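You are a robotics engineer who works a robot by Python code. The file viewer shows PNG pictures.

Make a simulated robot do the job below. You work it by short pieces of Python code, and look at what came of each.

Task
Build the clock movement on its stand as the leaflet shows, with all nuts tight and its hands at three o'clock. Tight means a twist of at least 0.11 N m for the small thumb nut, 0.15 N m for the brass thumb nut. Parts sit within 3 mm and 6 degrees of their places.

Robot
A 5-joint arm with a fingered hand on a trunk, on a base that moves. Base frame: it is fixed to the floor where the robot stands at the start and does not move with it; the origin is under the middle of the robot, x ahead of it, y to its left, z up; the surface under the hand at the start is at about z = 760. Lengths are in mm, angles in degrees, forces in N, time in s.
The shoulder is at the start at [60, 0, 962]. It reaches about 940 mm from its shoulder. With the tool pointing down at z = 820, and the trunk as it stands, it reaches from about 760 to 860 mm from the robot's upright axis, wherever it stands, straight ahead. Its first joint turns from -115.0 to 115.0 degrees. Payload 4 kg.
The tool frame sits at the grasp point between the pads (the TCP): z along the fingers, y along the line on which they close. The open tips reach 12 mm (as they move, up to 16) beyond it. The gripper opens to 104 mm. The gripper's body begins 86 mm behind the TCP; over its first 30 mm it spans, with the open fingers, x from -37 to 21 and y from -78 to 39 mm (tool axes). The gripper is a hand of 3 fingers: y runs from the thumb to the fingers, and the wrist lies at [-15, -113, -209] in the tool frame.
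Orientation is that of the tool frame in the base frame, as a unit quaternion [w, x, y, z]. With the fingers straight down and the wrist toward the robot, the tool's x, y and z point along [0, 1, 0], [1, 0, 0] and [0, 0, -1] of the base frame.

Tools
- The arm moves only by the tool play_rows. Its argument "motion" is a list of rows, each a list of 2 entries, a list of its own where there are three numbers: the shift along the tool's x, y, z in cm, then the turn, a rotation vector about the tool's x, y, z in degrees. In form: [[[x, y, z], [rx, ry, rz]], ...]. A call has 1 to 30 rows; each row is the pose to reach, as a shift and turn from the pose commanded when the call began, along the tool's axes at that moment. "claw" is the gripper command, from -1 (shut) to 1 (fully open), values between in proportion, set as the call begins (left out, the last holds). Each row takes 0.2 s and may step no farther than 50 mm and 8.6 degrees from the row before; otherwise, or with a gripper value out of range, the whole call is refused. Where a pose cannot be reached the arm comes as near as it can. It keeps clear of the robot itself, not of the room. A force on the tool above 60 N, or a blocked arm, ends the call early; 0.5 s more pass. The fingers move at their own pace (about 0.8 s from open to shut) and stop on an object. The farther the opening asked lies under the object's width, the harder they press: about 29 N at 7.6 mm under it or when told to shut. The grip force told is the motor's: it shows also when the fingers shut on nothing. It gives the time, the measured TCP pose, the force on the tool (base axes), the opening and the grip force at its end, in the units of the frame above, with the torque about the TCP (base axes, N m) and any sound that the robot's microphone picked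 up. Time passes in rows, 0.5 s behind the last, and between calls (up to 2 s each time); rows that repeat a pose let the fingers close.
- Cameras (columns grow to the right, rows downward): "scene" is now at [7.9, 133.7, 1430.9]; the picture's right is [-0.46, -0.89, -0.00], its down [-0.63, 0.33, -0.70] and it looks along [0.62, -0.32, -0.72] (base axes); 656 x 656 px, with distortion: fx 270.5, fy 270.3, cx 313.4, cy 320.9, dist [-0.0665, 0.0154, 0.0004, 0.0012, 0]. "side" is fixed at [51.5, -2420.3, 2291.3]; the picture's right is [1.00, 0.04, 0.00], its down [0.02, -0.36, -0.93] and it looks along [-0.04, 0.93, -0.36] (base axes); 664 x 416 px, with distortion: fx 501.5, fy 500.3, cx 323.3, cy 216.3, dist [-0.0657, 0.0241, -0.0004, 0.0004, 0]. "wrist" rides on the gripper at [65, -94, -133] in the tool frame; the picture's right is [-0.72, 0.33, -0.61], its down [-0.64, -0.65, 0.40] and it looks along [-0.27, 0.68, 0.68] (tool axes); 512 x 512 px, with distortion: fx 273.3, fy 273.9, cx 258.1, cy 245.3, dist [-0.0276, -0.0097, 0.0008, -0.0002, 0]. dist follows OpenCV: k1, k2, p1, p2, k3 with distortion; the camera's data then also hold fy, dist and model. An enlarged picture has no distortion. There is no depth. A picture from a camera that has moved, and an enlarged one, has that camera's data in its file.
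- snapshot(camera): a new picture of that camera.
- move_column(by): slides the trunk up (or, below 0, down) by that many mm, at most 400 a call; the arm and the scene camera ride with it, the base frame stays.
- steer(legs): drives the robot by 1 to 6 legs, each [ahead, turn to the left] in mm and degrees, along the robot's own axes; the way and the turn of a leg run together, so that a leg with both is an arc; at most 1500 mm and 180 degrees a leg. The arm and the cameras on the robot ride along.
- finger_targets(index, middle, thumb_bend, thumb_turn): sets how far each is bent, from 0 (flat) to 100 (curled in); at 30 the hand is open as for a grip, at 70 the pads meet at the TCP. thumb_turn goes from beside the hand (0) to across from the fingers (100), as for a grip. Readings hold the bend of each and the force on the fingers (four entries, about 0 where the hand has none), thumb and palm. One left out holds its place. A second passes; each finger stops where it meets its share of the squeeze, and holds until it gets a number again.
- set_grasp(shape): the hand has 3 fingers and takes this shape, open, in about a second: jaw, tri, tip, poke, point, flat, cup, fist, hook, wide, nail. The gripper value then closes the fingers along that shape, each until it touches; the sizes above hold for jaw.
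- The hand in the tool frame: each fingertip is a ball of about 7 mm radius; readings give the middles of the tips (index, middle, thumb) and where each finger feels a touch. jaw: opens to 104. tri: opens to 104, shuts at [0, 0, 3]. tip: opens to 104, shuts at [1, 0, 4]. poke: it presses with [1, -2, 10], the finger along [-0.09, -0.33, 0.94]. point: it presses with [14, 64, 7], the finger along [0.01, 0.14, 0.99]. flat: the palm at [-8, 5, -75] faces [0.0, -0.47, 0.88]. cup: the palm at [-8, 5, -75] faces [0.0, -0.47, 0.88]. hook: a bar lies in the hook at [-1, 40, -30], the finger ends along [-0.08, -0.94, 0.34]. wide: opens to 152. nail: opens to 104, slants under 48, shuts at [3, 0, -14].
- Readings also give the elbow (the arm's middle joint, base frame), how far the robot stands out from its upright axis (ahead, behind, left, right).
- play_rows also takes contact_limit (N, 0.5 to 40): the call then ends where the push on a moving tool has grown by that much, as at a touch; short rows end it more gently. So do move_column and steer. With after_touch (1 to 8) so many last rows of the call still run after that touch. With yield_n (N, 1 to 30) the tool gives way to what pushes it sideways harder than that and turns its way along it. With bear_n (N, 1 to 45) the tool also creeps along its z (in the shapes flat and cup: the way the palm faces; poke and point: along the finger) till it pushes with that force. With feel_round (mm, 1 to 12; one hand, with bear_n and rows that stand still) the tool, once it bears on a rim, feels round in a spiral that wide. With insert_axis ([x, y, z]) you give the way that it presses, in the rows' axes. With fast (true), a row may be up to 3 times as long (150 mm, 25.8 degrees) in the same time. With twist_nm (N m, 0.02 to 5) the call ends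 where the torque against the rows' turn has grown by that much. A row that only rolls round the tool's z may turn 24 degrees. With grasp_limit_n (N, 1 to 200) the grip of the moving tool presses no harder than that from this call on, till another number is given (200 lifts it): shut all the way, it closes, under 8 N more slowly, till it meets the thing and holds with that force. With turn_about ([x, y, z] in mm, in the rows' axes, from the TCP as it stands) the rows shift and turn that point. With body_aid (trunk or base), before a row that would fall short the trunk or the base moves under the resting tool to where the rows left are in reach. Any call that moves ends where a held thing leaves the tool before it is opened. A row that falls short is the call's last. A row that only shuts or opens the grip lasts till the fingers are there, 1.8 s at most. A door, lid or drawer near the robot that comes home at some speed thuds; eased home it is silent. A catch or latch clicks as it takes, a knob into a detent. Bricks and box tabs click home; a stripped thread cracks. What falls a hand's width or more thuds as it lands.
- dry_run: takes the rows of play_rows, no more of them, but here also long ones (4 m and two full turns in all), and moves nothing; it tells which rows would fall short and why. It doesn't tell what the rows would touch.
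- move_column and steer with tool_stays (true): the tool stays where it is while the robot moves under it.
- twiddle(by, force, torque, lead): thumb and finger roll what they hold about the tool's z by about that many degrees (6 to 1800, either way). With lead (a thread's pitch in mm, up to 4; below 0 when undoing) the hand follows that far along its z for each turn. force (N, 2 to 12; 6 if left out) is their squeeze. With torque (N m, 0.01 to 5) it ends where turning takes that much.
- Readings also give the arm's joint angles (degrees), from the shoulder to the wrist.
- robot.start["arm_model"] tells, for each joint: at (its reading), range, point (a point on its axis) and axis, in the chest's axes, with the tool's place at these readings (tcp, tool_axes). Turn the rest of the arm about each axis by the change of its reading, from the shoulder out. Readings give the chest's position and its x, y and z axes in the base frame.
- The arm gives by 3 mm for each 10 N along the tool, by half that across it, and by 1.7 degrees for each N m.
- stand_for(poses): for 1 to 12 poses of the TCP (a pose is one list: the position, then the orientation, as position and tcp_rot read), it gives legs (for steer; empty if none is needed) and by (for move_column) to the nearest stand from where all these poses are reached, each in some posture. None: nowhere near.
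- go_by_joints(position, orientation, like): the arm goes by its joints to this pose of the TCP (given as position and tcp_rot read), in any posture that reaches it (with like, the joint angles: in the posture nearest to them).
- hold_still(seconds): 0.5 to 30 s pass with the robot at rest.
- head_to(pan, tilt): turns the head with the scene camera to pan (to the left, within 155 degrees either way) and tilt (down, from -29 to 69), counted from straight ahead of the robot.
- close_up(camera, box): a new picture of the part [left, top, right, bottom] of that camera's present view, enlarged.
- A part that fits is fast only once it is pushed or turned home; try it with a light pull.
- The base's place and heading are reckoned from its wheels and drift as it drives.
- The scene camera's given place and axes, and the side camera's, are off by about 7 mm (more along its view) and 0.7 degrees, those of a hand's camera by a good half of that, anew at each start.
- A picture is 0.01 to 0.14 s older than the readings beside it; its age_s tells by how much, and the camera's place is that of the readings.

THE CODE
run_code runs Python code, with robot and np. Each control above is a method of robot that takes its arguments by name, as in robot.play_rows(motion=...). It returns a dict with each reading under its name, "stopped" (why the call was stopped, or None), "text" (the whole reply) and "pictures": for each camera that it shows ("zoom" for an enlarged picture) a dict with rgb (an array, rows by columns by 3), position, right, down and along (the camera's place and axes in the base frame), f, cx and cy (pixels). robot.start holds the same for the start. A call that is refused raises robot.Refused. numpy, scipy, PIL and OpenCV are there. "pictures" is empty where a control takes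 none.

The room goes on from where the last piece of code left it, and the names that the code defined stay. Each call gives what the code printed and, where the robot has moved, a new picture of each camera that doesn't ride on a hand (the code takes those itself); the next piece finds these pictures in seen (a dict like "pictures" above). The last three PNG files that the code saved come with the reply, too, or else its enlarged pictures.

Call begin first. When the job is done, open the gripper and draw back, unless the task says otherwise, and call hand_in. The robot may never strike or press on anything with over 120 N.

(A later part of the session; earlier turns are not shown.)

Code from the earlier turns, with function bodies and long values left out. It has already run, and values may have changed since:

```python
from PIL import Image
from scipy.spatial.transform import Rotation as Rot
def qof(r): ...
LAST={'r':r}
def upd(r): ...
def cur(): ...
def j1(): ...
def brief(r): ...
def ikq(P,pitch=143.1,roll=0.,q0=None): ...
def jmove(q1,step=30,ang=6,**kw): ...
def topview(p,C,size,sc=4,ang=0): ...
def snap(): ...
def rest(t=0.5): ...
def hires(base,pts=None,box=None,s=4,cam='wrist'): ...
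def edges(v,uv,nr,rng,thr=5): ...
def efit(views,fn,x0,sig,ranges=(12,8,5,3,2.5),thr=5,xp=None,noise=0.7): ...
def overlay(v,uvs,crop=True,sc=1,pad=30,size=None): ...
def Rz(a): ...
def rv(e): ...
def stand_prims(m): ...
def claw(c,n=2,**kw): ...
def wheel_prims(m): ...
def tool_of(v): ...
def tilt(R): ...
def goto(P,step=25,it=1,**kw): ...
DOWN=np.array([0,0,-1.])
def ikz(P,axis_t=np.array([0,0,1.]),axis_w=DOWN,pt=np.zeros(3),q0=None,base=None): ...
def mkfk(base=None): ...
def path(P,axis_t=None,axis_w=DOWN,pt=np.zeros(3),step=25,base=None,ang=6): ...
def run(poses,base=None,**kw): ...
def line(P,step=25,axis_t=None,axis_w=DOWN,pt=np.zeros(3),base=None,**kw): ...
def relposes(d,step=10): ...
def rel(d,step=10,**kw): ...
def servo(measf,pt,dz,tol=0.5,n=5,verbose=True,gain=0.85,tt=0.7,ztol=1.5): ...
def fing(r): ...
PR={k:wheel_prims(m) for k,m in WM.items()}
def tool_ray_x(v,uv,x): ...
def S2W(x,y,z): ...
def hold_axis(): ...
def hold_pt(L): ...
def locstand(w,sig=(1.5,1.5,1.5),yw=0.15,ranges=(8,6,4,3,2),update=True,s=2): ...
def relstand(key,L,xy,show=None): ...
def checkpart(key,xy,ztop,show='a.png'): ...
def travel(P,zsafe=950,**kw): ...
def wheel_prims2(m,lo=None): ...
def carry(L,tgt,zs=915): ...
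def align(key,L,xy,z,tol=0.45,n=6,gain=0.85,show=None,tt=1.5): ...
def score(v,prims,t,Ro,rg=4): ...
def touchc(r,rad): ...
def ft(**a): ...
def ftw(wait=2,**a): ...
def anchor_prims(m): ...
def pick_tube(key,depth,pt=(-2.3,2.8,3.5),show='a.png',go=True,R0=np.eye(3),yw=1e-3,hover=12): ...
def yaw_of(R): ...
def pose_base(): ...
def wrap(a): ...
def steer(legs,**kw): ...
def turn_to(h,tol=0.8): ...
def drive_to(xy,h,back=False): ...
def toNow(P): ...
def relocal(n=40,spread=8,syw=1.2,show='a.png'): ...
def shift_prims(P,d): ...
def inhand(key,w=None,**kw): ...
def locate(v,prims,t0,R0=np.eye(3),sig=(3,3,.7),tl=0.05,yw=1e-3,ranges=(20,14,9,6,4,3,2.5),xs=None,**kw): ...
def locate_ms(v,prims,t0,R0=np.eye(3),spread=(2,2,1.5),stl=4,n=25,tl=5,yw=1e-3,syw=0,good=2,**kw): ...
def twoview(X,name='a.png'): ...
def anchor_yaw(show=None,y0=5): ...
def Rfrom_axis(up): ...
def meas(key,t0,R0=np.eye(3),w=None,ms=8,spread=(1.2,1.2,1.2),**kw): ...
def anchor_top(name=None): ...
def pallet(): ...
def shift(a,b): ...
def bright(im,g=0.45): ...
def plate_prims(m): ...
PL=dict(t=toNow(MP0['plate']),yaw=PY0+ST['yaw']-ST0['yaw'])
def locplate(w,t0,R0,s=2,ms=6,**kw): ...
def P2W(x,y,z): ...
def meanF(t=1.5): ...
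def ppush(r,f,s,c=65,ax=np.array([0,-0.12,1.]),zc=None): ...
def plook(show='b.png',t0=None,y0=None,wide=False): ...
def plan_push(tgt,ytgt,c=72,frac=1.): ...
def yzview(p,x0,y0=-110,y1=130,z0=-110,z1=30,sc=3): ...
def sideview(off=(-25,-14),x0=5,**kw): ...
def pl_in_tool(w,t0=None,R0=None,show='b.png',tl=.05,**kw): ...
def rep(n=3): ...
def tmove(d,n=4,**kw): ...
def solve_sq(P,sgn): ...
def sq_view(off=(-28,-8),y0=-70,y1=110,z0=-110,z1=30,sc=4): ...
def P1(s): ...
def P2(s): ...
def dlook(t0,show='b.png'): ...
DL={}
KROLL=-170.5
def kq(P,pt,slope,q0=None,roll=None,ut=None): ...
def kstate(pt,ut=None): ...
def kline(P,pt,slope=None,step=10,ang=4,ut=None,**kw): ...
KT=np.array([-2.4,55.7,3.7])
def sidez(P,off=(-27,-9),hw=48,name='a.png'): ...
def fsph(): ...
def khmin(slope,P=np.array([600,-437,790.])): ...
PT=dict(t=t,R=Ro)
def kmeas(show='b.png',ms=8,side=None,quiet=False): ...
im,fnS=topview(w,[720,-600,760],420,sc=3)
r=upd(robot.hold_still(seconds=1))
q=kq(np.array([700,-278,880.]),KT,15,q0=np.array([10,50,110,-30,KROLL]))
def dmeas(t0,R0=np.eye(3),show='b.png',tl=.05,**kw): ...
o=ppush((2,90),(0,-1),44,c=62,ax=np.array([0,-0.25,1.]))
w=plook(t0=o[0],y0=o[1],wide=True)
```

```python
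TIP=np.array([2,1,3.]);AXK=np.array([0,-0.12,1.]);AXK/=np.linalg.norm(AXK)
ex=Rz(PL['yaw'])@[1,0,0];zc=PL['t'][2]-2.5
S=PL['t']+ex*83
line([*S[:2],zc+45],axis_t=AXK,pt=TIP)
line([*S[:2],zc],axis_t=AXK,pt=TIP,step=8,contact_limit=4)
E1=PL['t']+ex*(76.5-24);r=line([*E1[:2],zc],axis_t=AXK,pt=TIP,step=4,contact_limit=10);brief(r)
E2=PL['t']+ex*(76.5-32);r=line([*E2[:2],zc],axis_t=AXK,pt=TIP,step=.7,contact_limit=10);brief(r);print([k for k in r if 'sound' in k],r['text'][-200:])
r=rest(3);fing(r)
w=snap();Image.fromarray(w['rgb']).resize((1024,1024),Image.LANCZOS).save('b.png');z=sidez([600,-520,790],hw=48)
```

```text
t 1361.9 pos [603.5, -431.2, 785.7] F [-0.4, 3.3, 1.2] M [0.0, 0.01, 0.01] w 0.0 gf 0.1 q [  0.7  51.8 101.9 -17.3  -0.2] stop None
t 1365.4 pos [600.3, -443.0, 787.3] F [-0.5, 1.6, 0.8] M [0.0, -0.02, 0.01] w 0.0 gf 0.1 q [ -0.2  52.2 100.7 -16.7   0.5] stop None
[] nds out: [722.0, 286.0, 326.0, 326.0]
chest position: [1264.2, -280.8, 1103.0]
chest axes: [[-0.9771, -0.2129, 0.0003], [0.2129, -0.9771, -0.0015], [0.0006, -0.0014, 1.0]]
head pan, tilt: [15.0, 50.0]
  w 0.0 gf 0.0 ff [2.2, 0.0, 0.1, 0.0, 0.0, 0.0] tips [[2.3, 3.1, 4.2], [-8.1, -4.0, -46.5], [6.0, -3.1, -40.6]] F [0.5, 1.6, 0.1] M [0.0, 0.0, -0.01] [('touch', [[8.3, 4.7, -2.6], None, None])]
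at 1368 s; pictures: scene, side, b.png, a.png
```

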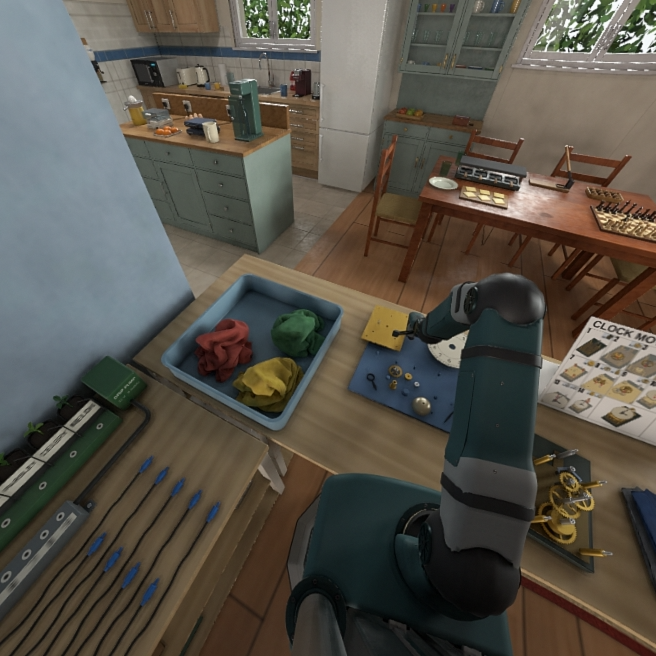

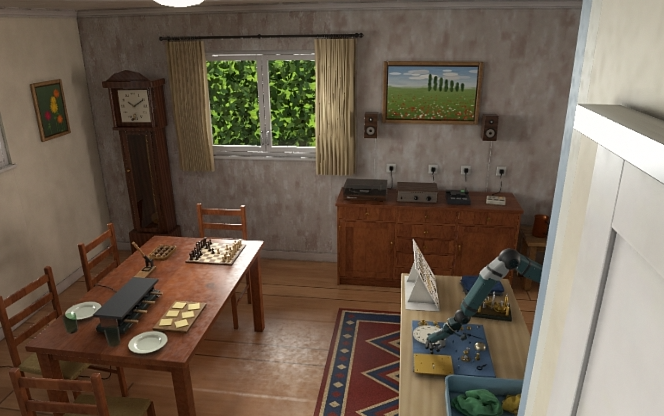

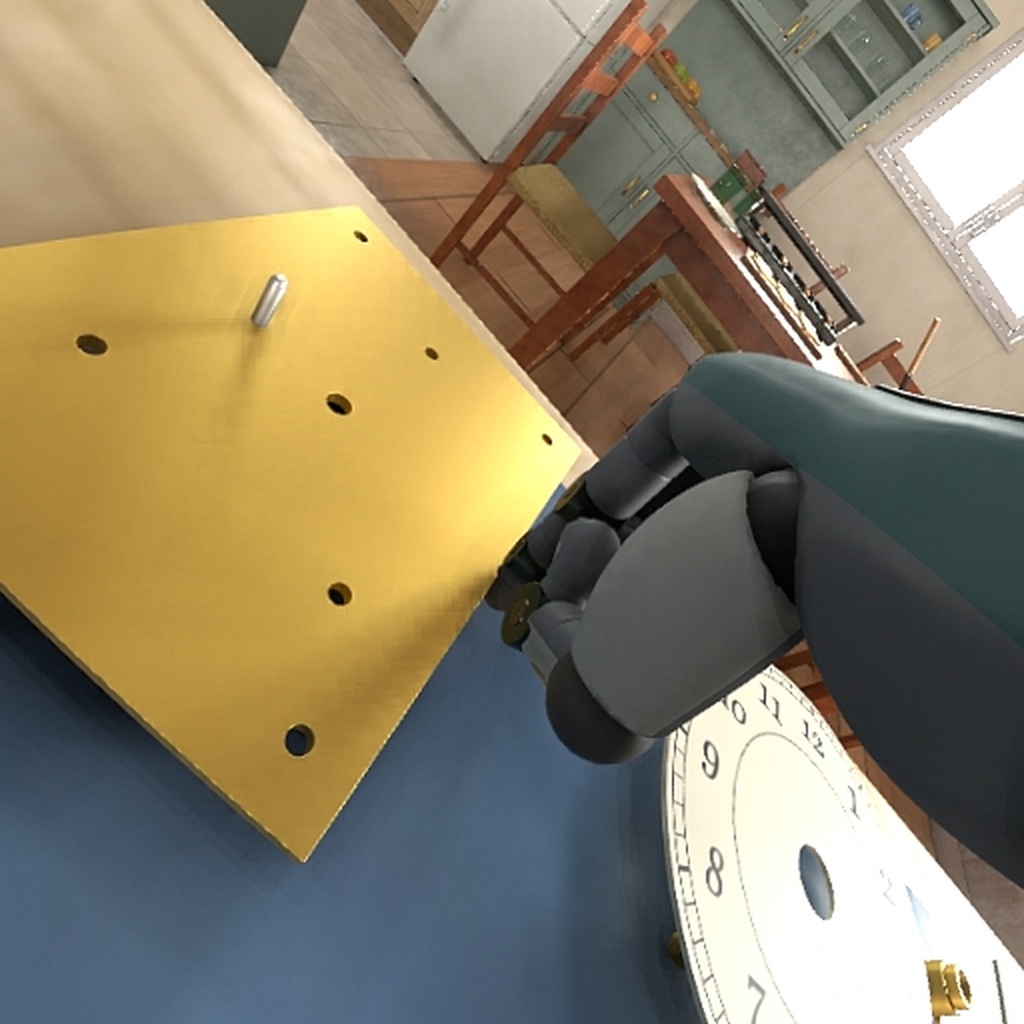

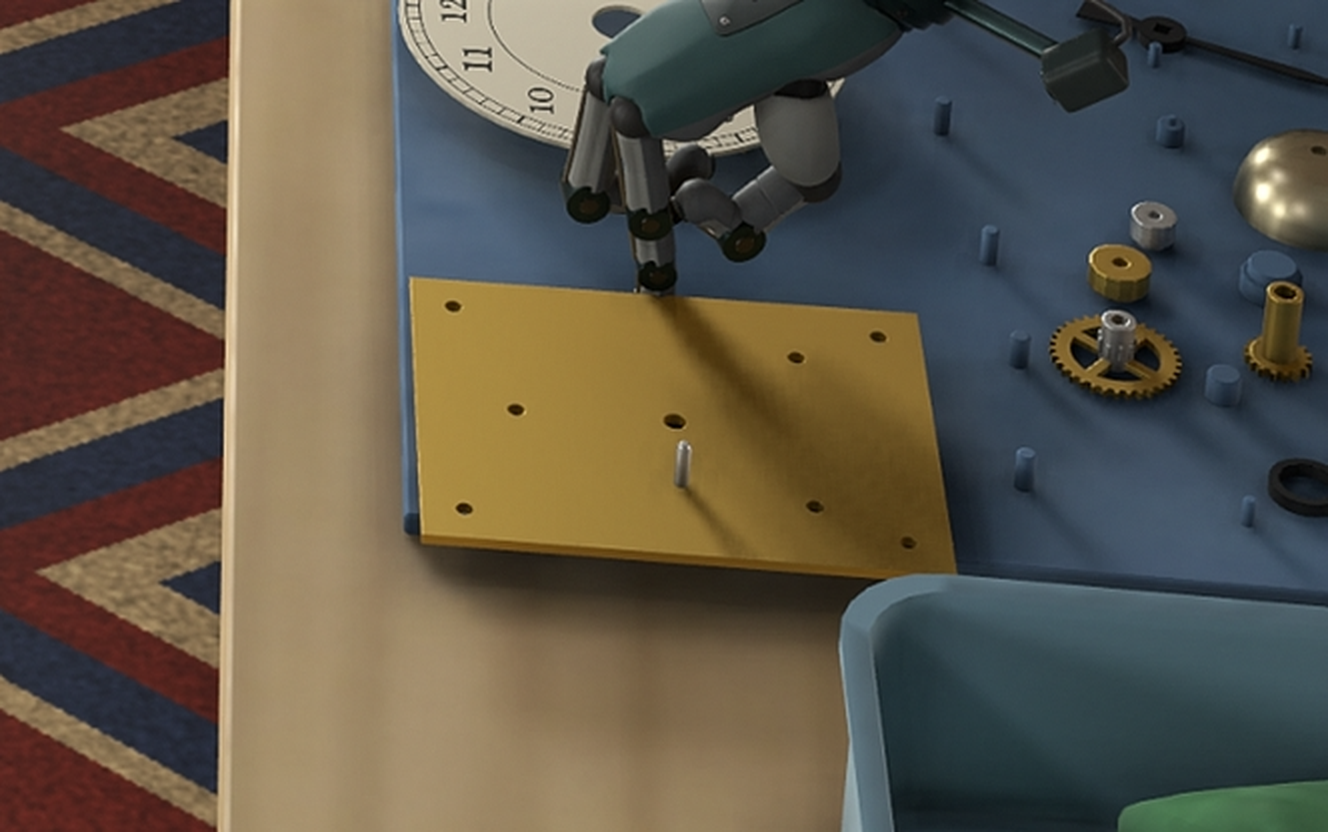

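```python
p0=cur()[0];r=rel(np.array([0,-2.5,14]),step=1.2);r=rest(3);fing(r)
def pmeas(t0,R0,show='b.png',ms=30,w=None,tl=5,stl=3,spread=(4,4,2),syw=2.5):
    w=snap() if w is None else w
    t,Ro,info,v=locplate(w,np.array(t0,float),R0,ms=ms,good=.7,tl=tl,stl=stl,syw=syw,spread=spread,sig=(12,12,5),yw=8,ranges=(24,16,10,6,4,2))
    if show: Image.fromarray(overlay(v,info['uv'],size=800)).save(show)
    PT.update(t=t,R=Ro,v=v);PL.update(t=t,yaw=yaw_of(Ro))
    print('plate',t.round(1),'yaw %.1f'%yaw_of(Ro),'tilt(x,y) deg',np.degrees(np.arcsin(Ro[:2,2])).round(1),'fit',info['inl'],info['score'])
    return info['score']
Rx=lambda a: Rot.from_euler('x',a,degrees=True).as_matrix()
pmeas([603,-524,784],Rx(16)@Rz(91));z=sidez([600,-520,790],hw=48)
```

```text
w 0.0 gf 0.1 ff [0.0, 0.0, 0.0, 0.0, 0.0, 0.1] tips [[1.8, 0.0, 3.6], [-8.1, -4.0, -46.5], [6.0, -3.1, -40.6]] F [0.4, 0.9, 0.7] M [0.0, 0.02, 0.02] []
plate [ 602.6 -527.2  782.2] yaw 90.7 tilt(x,y) deg [  0.2 -16.8] fit 0.83 0.79
at 1374 s; pictures: scene, side, b.png, a.png
```

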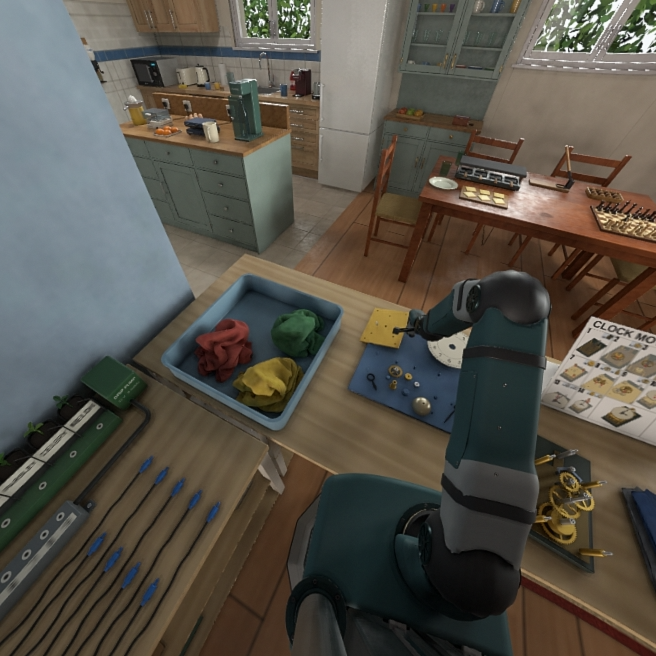

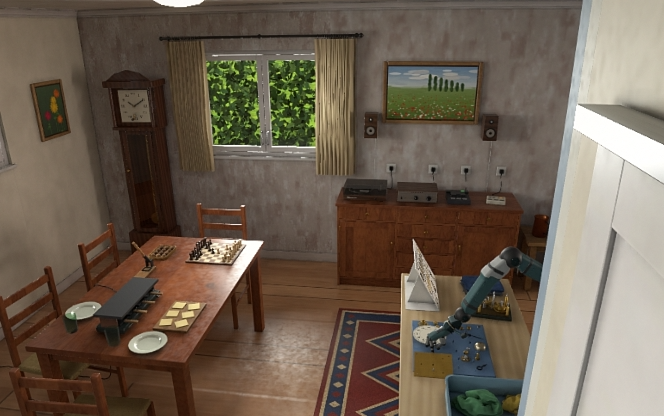

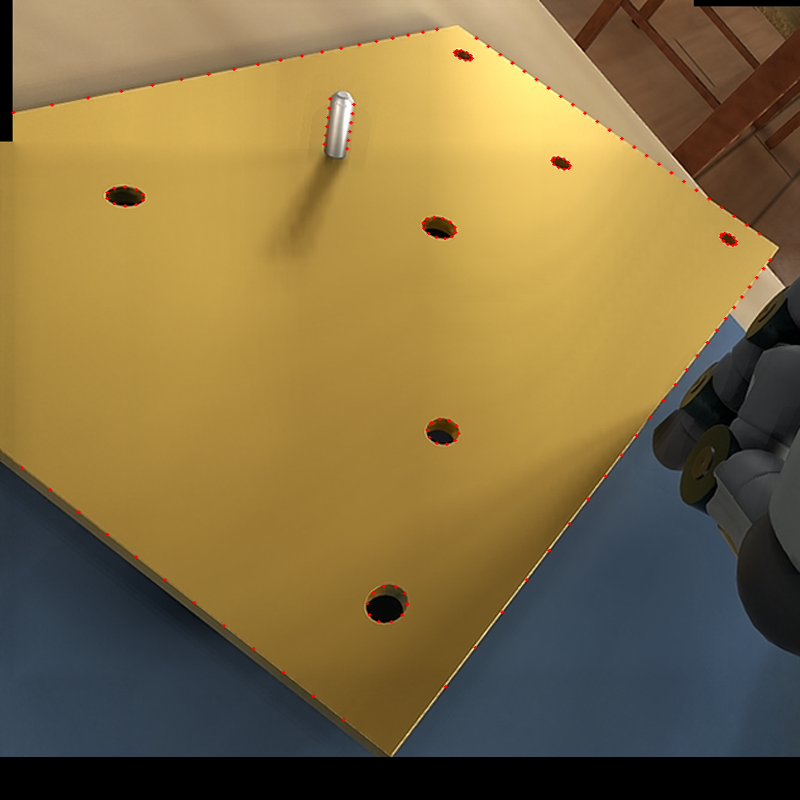

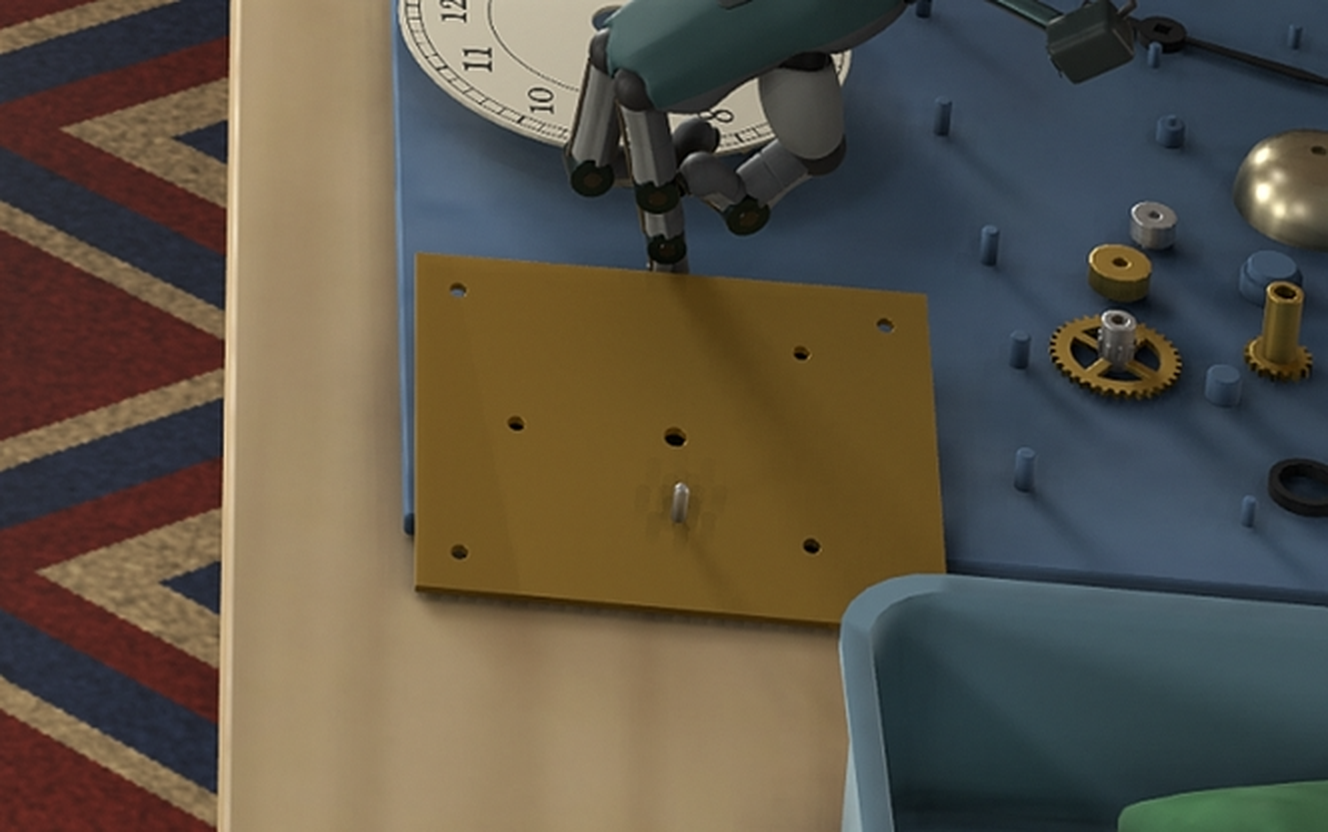

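```python
def edge_pt(X,Y,Z=-2): return PT['t']+PT['R']@[X,Y,Z]
ex=Rz(90.7)@[1,0,0]
A=edge_pt(70,0)+ex*7;print(A)
line(A+ex*1.5,axis_t=AXK,pt=TIP,step=3)
Bq=A-ex*30;Bq[2]=793
r=line(Bq,axis_t=AXK,pt=TIP,step=2.5,contact_limit=10);brief(r)
pmeas(PT['t']+[0,-28,-3],Rx(12)@Rz(PL['yaw']))
```

```text
[ 601.76 -452.63  800.55]
t 1378.4 pos [602.9, -480.8, 795.9] F [0.2, 0.8, 0.8] M [-0.01, 0.01, -0.04] w 0.0 gf 0.0 q [ -3.6  51.7  99.5 -15.   -0.1] stop None
plate [ 602.  -557.6  777.1] yaw 90.7 tilt(x,y) deg [  0.2 -12.1] fit 0.81 0.78
at 1378 s; pictures: scene, side, b.png
```

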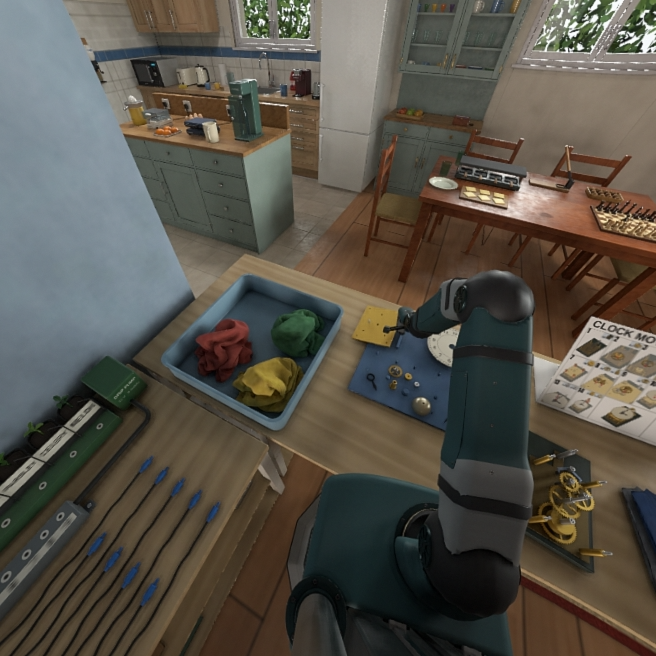

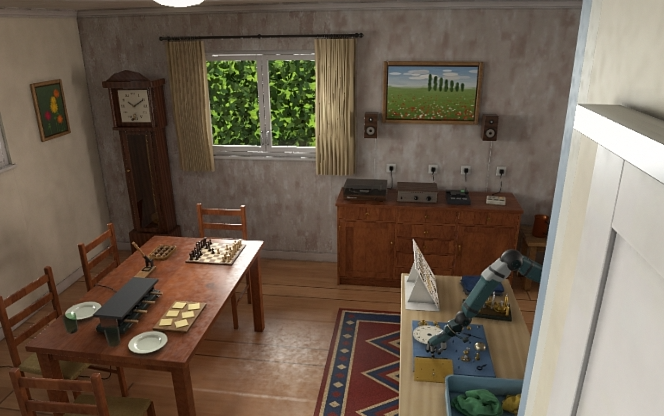

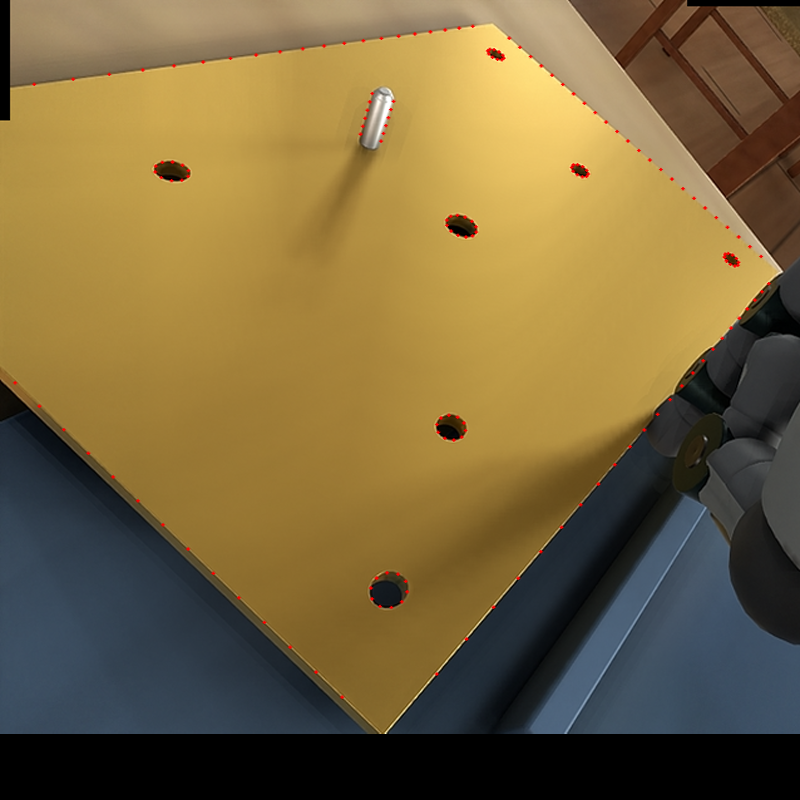

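```python
p,R=cur();A=p+R@TIP;Bq=A-ex*22;Bq[2]=791.8
r=line(Bq,axis_t=AXK,pt=TIP,step=2.5,contact_limit=10);brief(r)
Bq=Bq-ex*12;r=line(Bq,axis_t=AXK,pt=TIP,step=1,contact_limit=10);brief(r);print([l for l in r['text'].split('\n') if 'sound' in l or 'hear' in l])
pmeas(PT['t']+[0,-31,-6],Rx(7)@Rz(PL['yaw']));z=sidez([600,-540,790],hw=48)
```

```text
t 1380.7 pos [603.1, -500.6, 793.2] F [-0.7, 2.4, 1.9] M [0.0, 0.0, -0.01] w 0.0 gf 0.1 q [ -5.4  52.5  98.  -14.4   0.4] stop None
t 1384.2 pos [602.4, -516.6, 795.6] F [0.4, 0.4, -0.3] M [0.02, 0.0, 0.05] w 0.0 gf 0.2 q [ -6.6  52.8  96.7 -13.3   0.4] stop None
[]
plate [ 602.7 -588.1  768.7] yaw 90.8 tilt(x,y) deg [ 0.2 -5.6] fit 0.79 0.76
at 1384 s; pictures: scene, side, b.png, a.png
```

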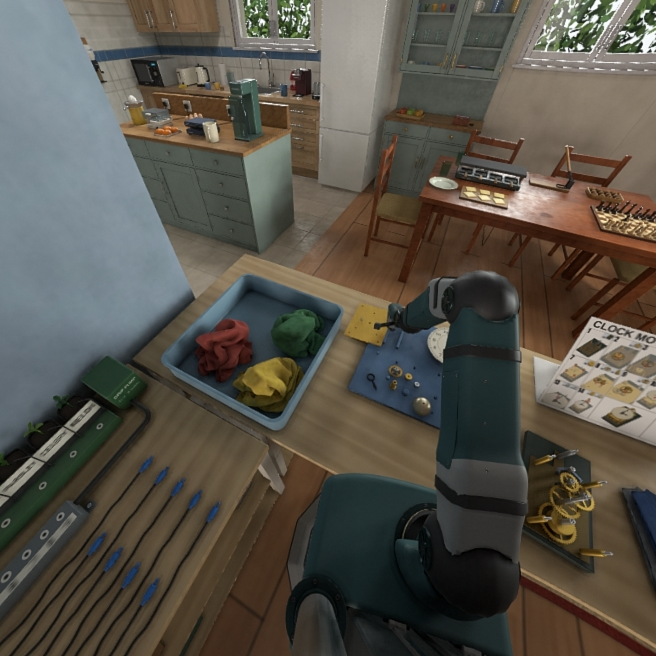

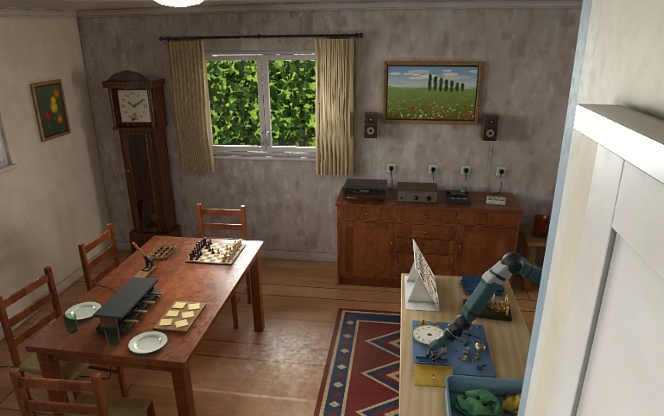

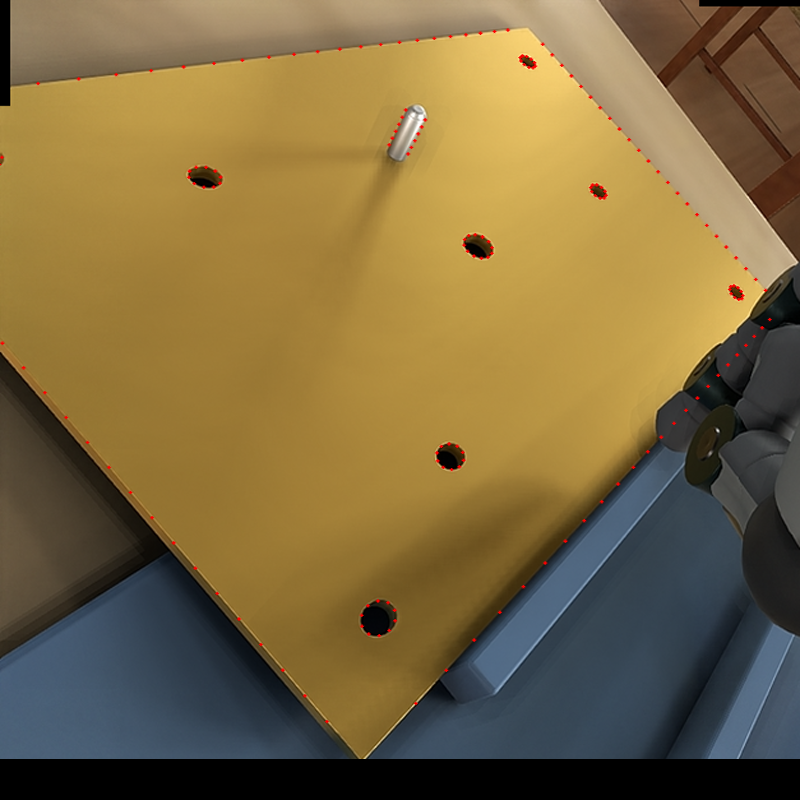

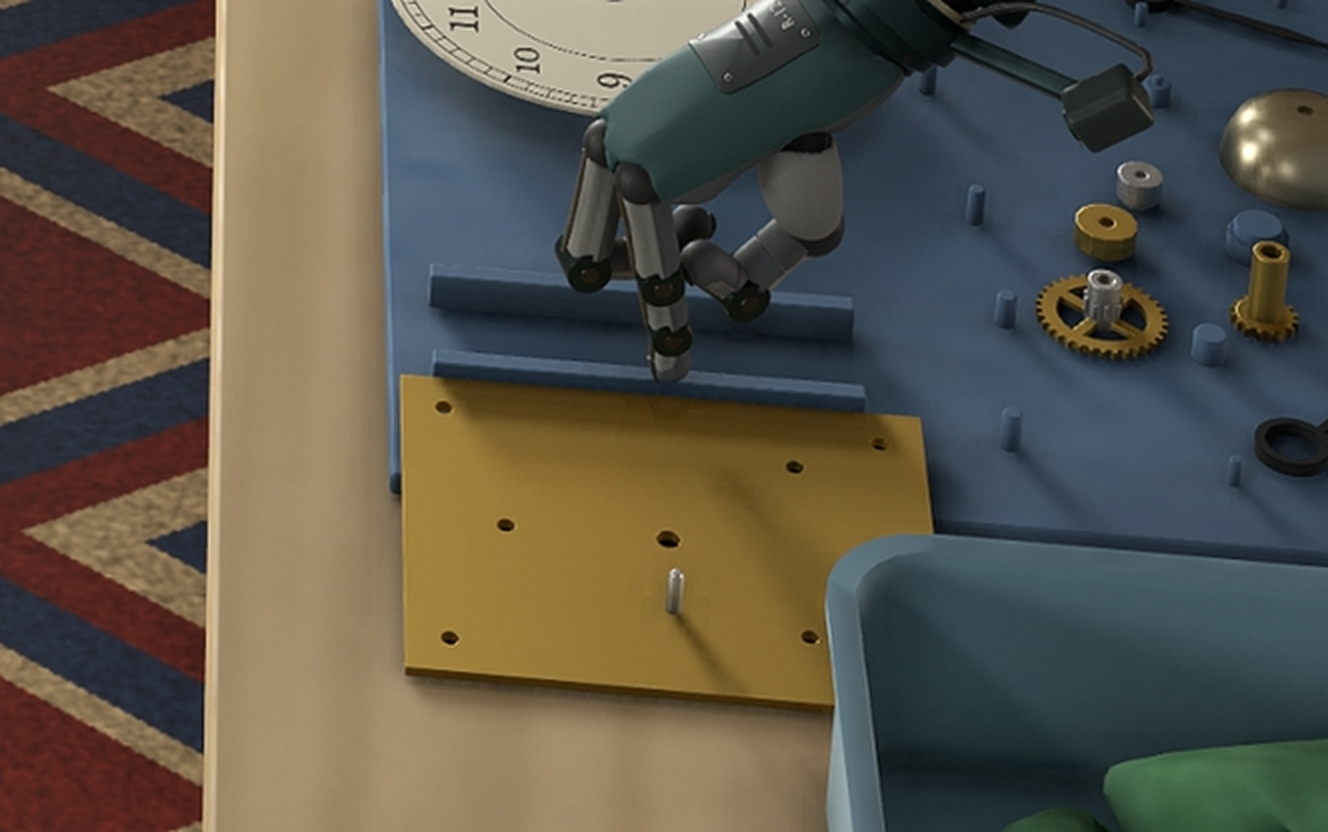

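```python
rel([0,0,25])
st=edge_pt(-33.1,0,0);print(st)
zb=st[2]+12.5
line([*(st+ex*15)[:2],zb+30],axis_t=AXK,pt=TIP);print(LAST['r']['fingertips'])
tip=np.array(LAST['r']['fingertips'][0])
r=line([*(st+ex*15)[:2],zb],axis_t=AXK,pt=tip,step=5,contact_limit=3)
r=line([*(st+ex*(8.5-16))[:2],zb-1.5],axis_t=AXK,pt=tip,step=2,contact_limit=10);brief(r);fing(r)
rel(ex*6+[0,0,3]);rel([0,0,40])
def tlook(dt=(0,0,0),dy=0,R0=None,**kw):
    t0=PT['t']+dt;d=t0[:2]-j1()[:2];D=np.linalg.norm(d);d/=D
    line([*(t0[:2]-min(60,max(D-400,-40))*d),915])
    return pmeas(t0,Rz(dy)@PT['R'] if R0 is None else R0,**kw)
tlook((0,-16,0))
```

```text
[ 603.13 -620.99  765.5 ]
[[2.7, 0.2, 2.9], [-8.1, -4.0, -46.5], [6.0, -3.2, -40.8]]
t 1390.9 pos [603.1, -624.9, 778.7] F [-0.1, 2.5, 0.1] M [0.0, -0.03, 0.02] w 0.0 gf 0.1 q [-15.2  60.   84.2  -8.2   0.4] stop None
  w 0.0 gf 0.1 ff [2.3, 0.0, 0.0, 0.1, 0.0, 0.0] tips [[1.4, 1.0, 2.6], [-8.1, -4.0, -46.5], [6.0, -3.2, -40.8]] F [-0.1, 2.5, 0.1] M [0.0, -0.03, 0.02] [('touch', [[8.0, 4.4, -2.9], None, None])]
plate [ 602.3 -602.7  767.8] yaw 90.9 tilt(x,y) deg [-0.2 -5. ] fit 0.92 0.87
at 1394 s; pictures: scene, side, b.png
```

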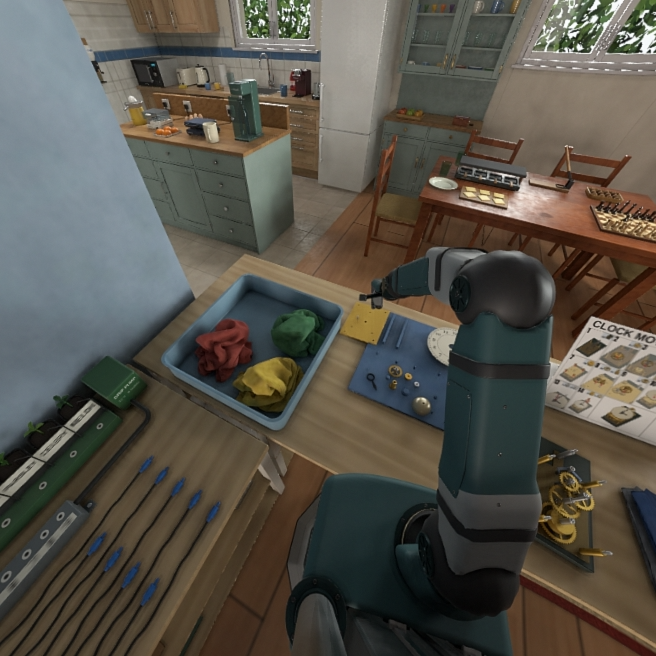

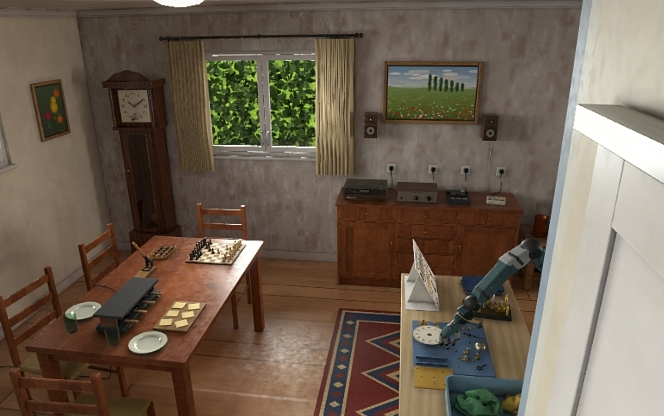

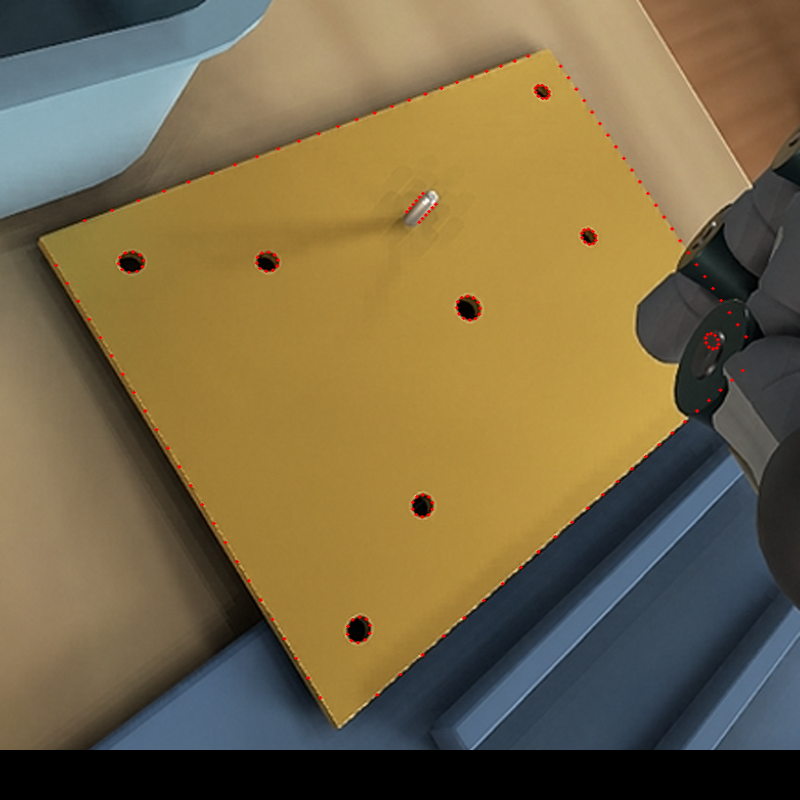

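```python
ZT=758.5
def tpush(edge,tgt,ytgt,c=75,ax=None,zc=None,lim=12,maxoff=45,gain=1.,step=5):
    """edge: outward normal in the plate frame; moves the centre to tgt (xy) and the yaw to ytgt"""
    ax=AXK if ax is None else ax;n=np.array(edge,float);tg=np.array([-n[1],n[0]]);h=70 if abs(n[0]) else 90
    t=PT['t'][:2].copy();y=PL['yaw'];d=np.array(tgt)-t;L=np.linalg.norm(d);dy=np.radians(wrap(ytgt-y))*gain
    f=Rz(-(y+np.degrees(dy)/2))[:2,:2]@d/L;tq=c*c*dy/L;cr=lambda a,b:a[0]*b[1]-a[1]*b[0]
    off=np.clip((tq-cr(n*(h+6),f))/cr(tg,f),-maxoff,maxoff);rc=n*(h+6)+tg*off;om=cr(rc,f)/c**2
    R2=lambda a:Rz(a)[:2,:2];tip=np.array(LAST['r']['fingertips'][0])*.5+TIP*.5
    S=t+R2(y)@(rc+n*8);m=max(2,int(np.ceil(L/step)));pts=[t+R2(y)@rc]
    for i in range(m):
        t=t+R2(y+np.degrees(om*L/m)/2)@f*L/m;y+=np.degrees(om*L/m);pts.append(t+R2(y)@rc)
    zc=ZT+10.8 if zc is None else zc
    line([*S,zc+50],axis_t=ax,pt=tip,step=25);line([*S,zc+8],axis_t=ax,pt=tip,step=12,contact_limit=4)
    if zc<ZT+10:
        r_=line([*S,zc-4],axis_t=ax,pt=tip,step=1.5,contact_limit=1.5);p,R=cur();zc=(p+R@tip)[2]+0.3;print('touch z %.1f'%zc,end=' ')
    else: r_=line([*S,zc],axis_t=ax,pt=tip,step=3,contact_limit=2)
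    q=qof(LAST['r']);F=mkfk(None);poses=[]
    for p in pts:
        q=ikz(np.array([*p,zc]),ax,DOWN,tip,q,None);poses.append(F(q))
    r_=run(poses,contact_limit=lim);print('off %.1f f'%off,f.round(2),'F',r_['ft_force'],r_.get('touch'))
    bk=R2(y)@n*6;rel([bk[0],bk[1],4]);rel([0,0,55],step=20)
    return np.r_[t-PT['t'][:2],0],y-PL['yaw']
o=tpush((0,1),(660,-605.5),90.8);tlook(*o)
```

```text
off -6.1 f [-0.06 -1.  ] F [-0.7, 0.6, 0.2] [[5.2, -7.1, 1.8], None, None]
plate [ 661.2 -608.8  768.8] yaw 89.3 tilt(x,y) deg [ 0.1 -4.4] fit 0.88 0.81
at 1406 s; pictures: scene, side, b.png
```

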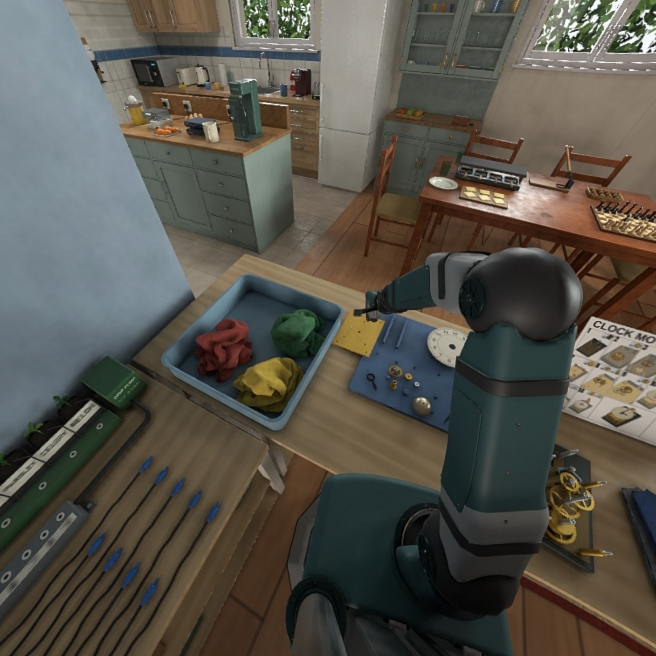

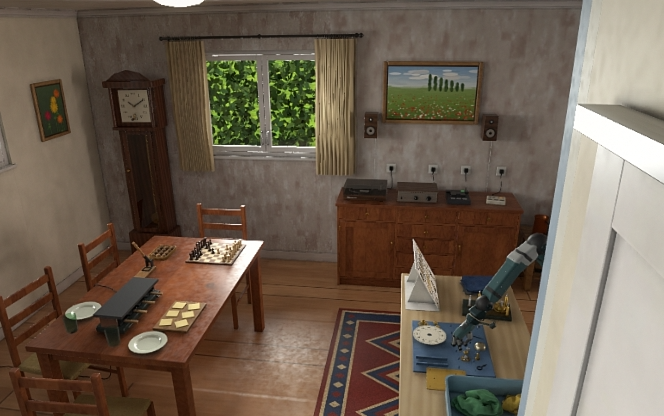

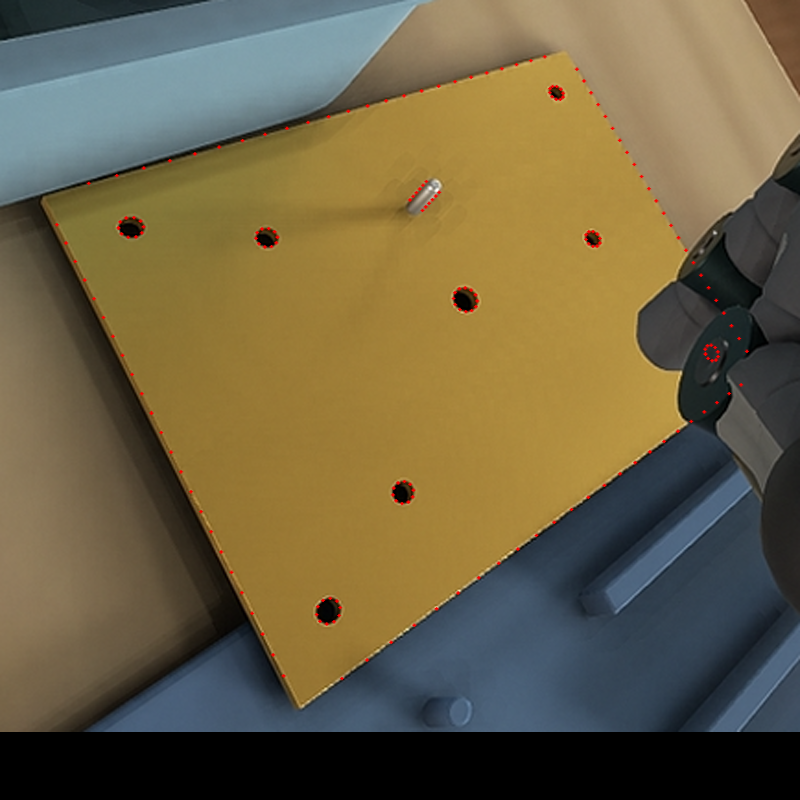

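```python
o=tpush((0,1),(715,-605.3),91);tlook(*o,show='a.png')
o=tpush((0,1),(775,-604.3),91);tlook(*o)
```

```text
off 9.1 f [ 0.06 -1.  ] F [-3.5, -0.1, -0.5] [[3.8, -3.8, 2.0], None, None]
plate [ 716.5 -607.   768.4] yaw 90.8 tilt(x,y) deg [-0.1 -4.5] fit 0.87 0.82
off 3.3 f [ 0.03 -1.  ] F [-0.5, -0.4, 0.3] [[5.4, -3.1, 2.9], None, None]
plate [ 772.4 -606.8  767.2] yaw 90.3 tilt(x,y) deg [-0.1 -4.6] fit 0.87 0.77
at 1431 s; pictures: scene, side, a.png, b.png
```

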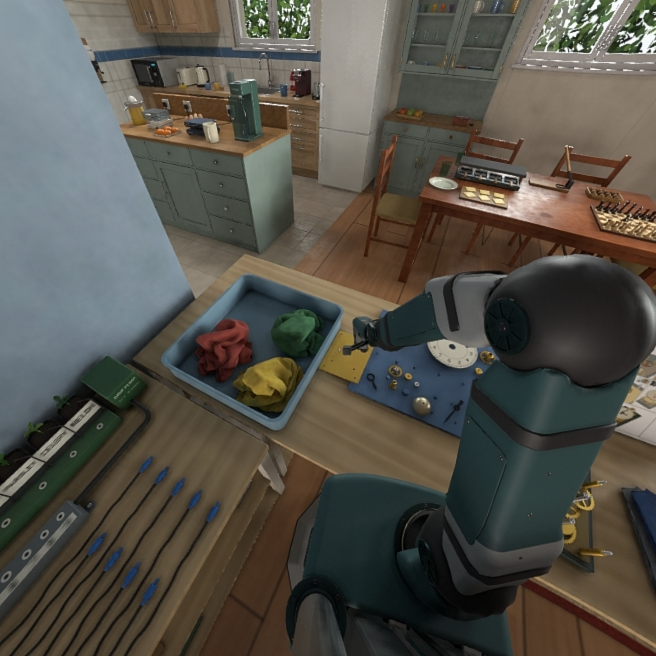

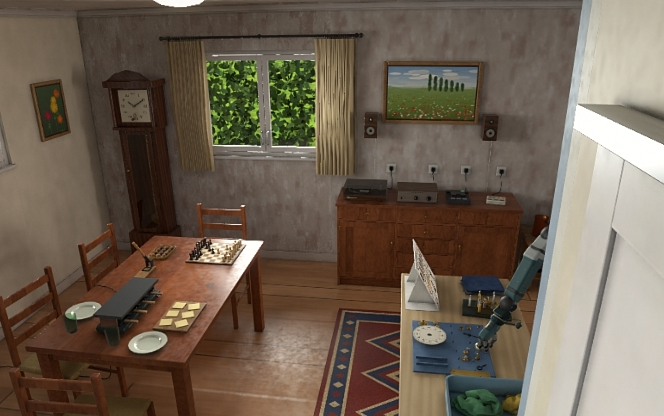

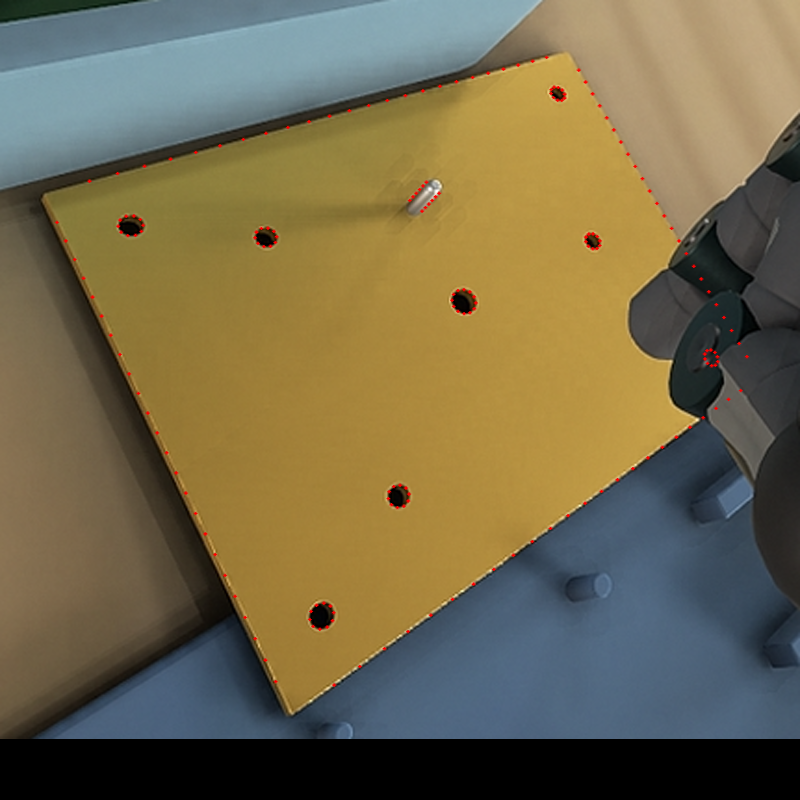

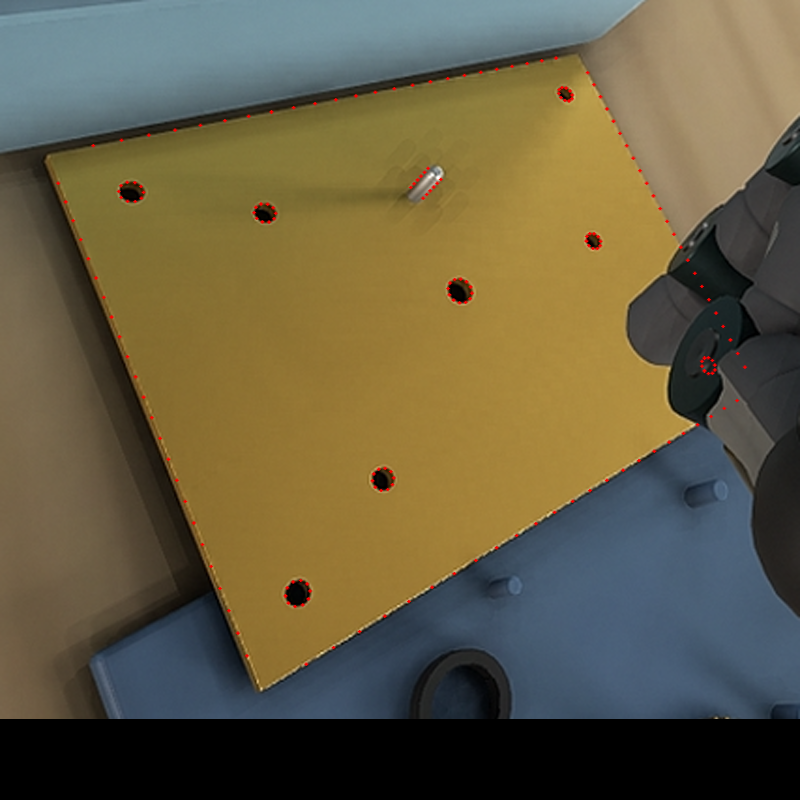

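```python
o=tpush((0,1),(840,-602.5),91.2);tlook(*o,show=None)
o=tpush((0,1),(905,-599),91.5);tlook(*o,show='a.png')
o=tpush((0,1),(960,-594),92);tlook(*o)
```

```text
off 6.1 f [ 0.05 -1.  ] F [-2.9, -0.8, -0.1] [[4.6, -6.1, 2.7], None, None]
plate [ 842.8 -604.9  768.7] yaw 90.0 tilt(x,y) deg [ 0.3 -4.9] fit 0.78 0.71
off 10.3 f [ 0.08 -1.  ] F [-2.3, -0.7, 0.6] [[4.9, -2.7, 4.3], None, None]
plate [ 907.1 -601.8  768.6] yaw 90.6 tilt(x,y) deg [ 0.2 -4.7] fit 0.9 0.84
off 14.6 f [ 0.12 -0.99] F [-1.5, -0.5, 0.5] [[6.4, -6.2, -0.3], None, None]
plate [ 962.  -596.1  767.5] yaw 91.3 tilt(x,y) deg [ 3.2 -0. ] fit 0.99 0.93
at 1468 s; pictures: scene, side, a.png, b.png
```

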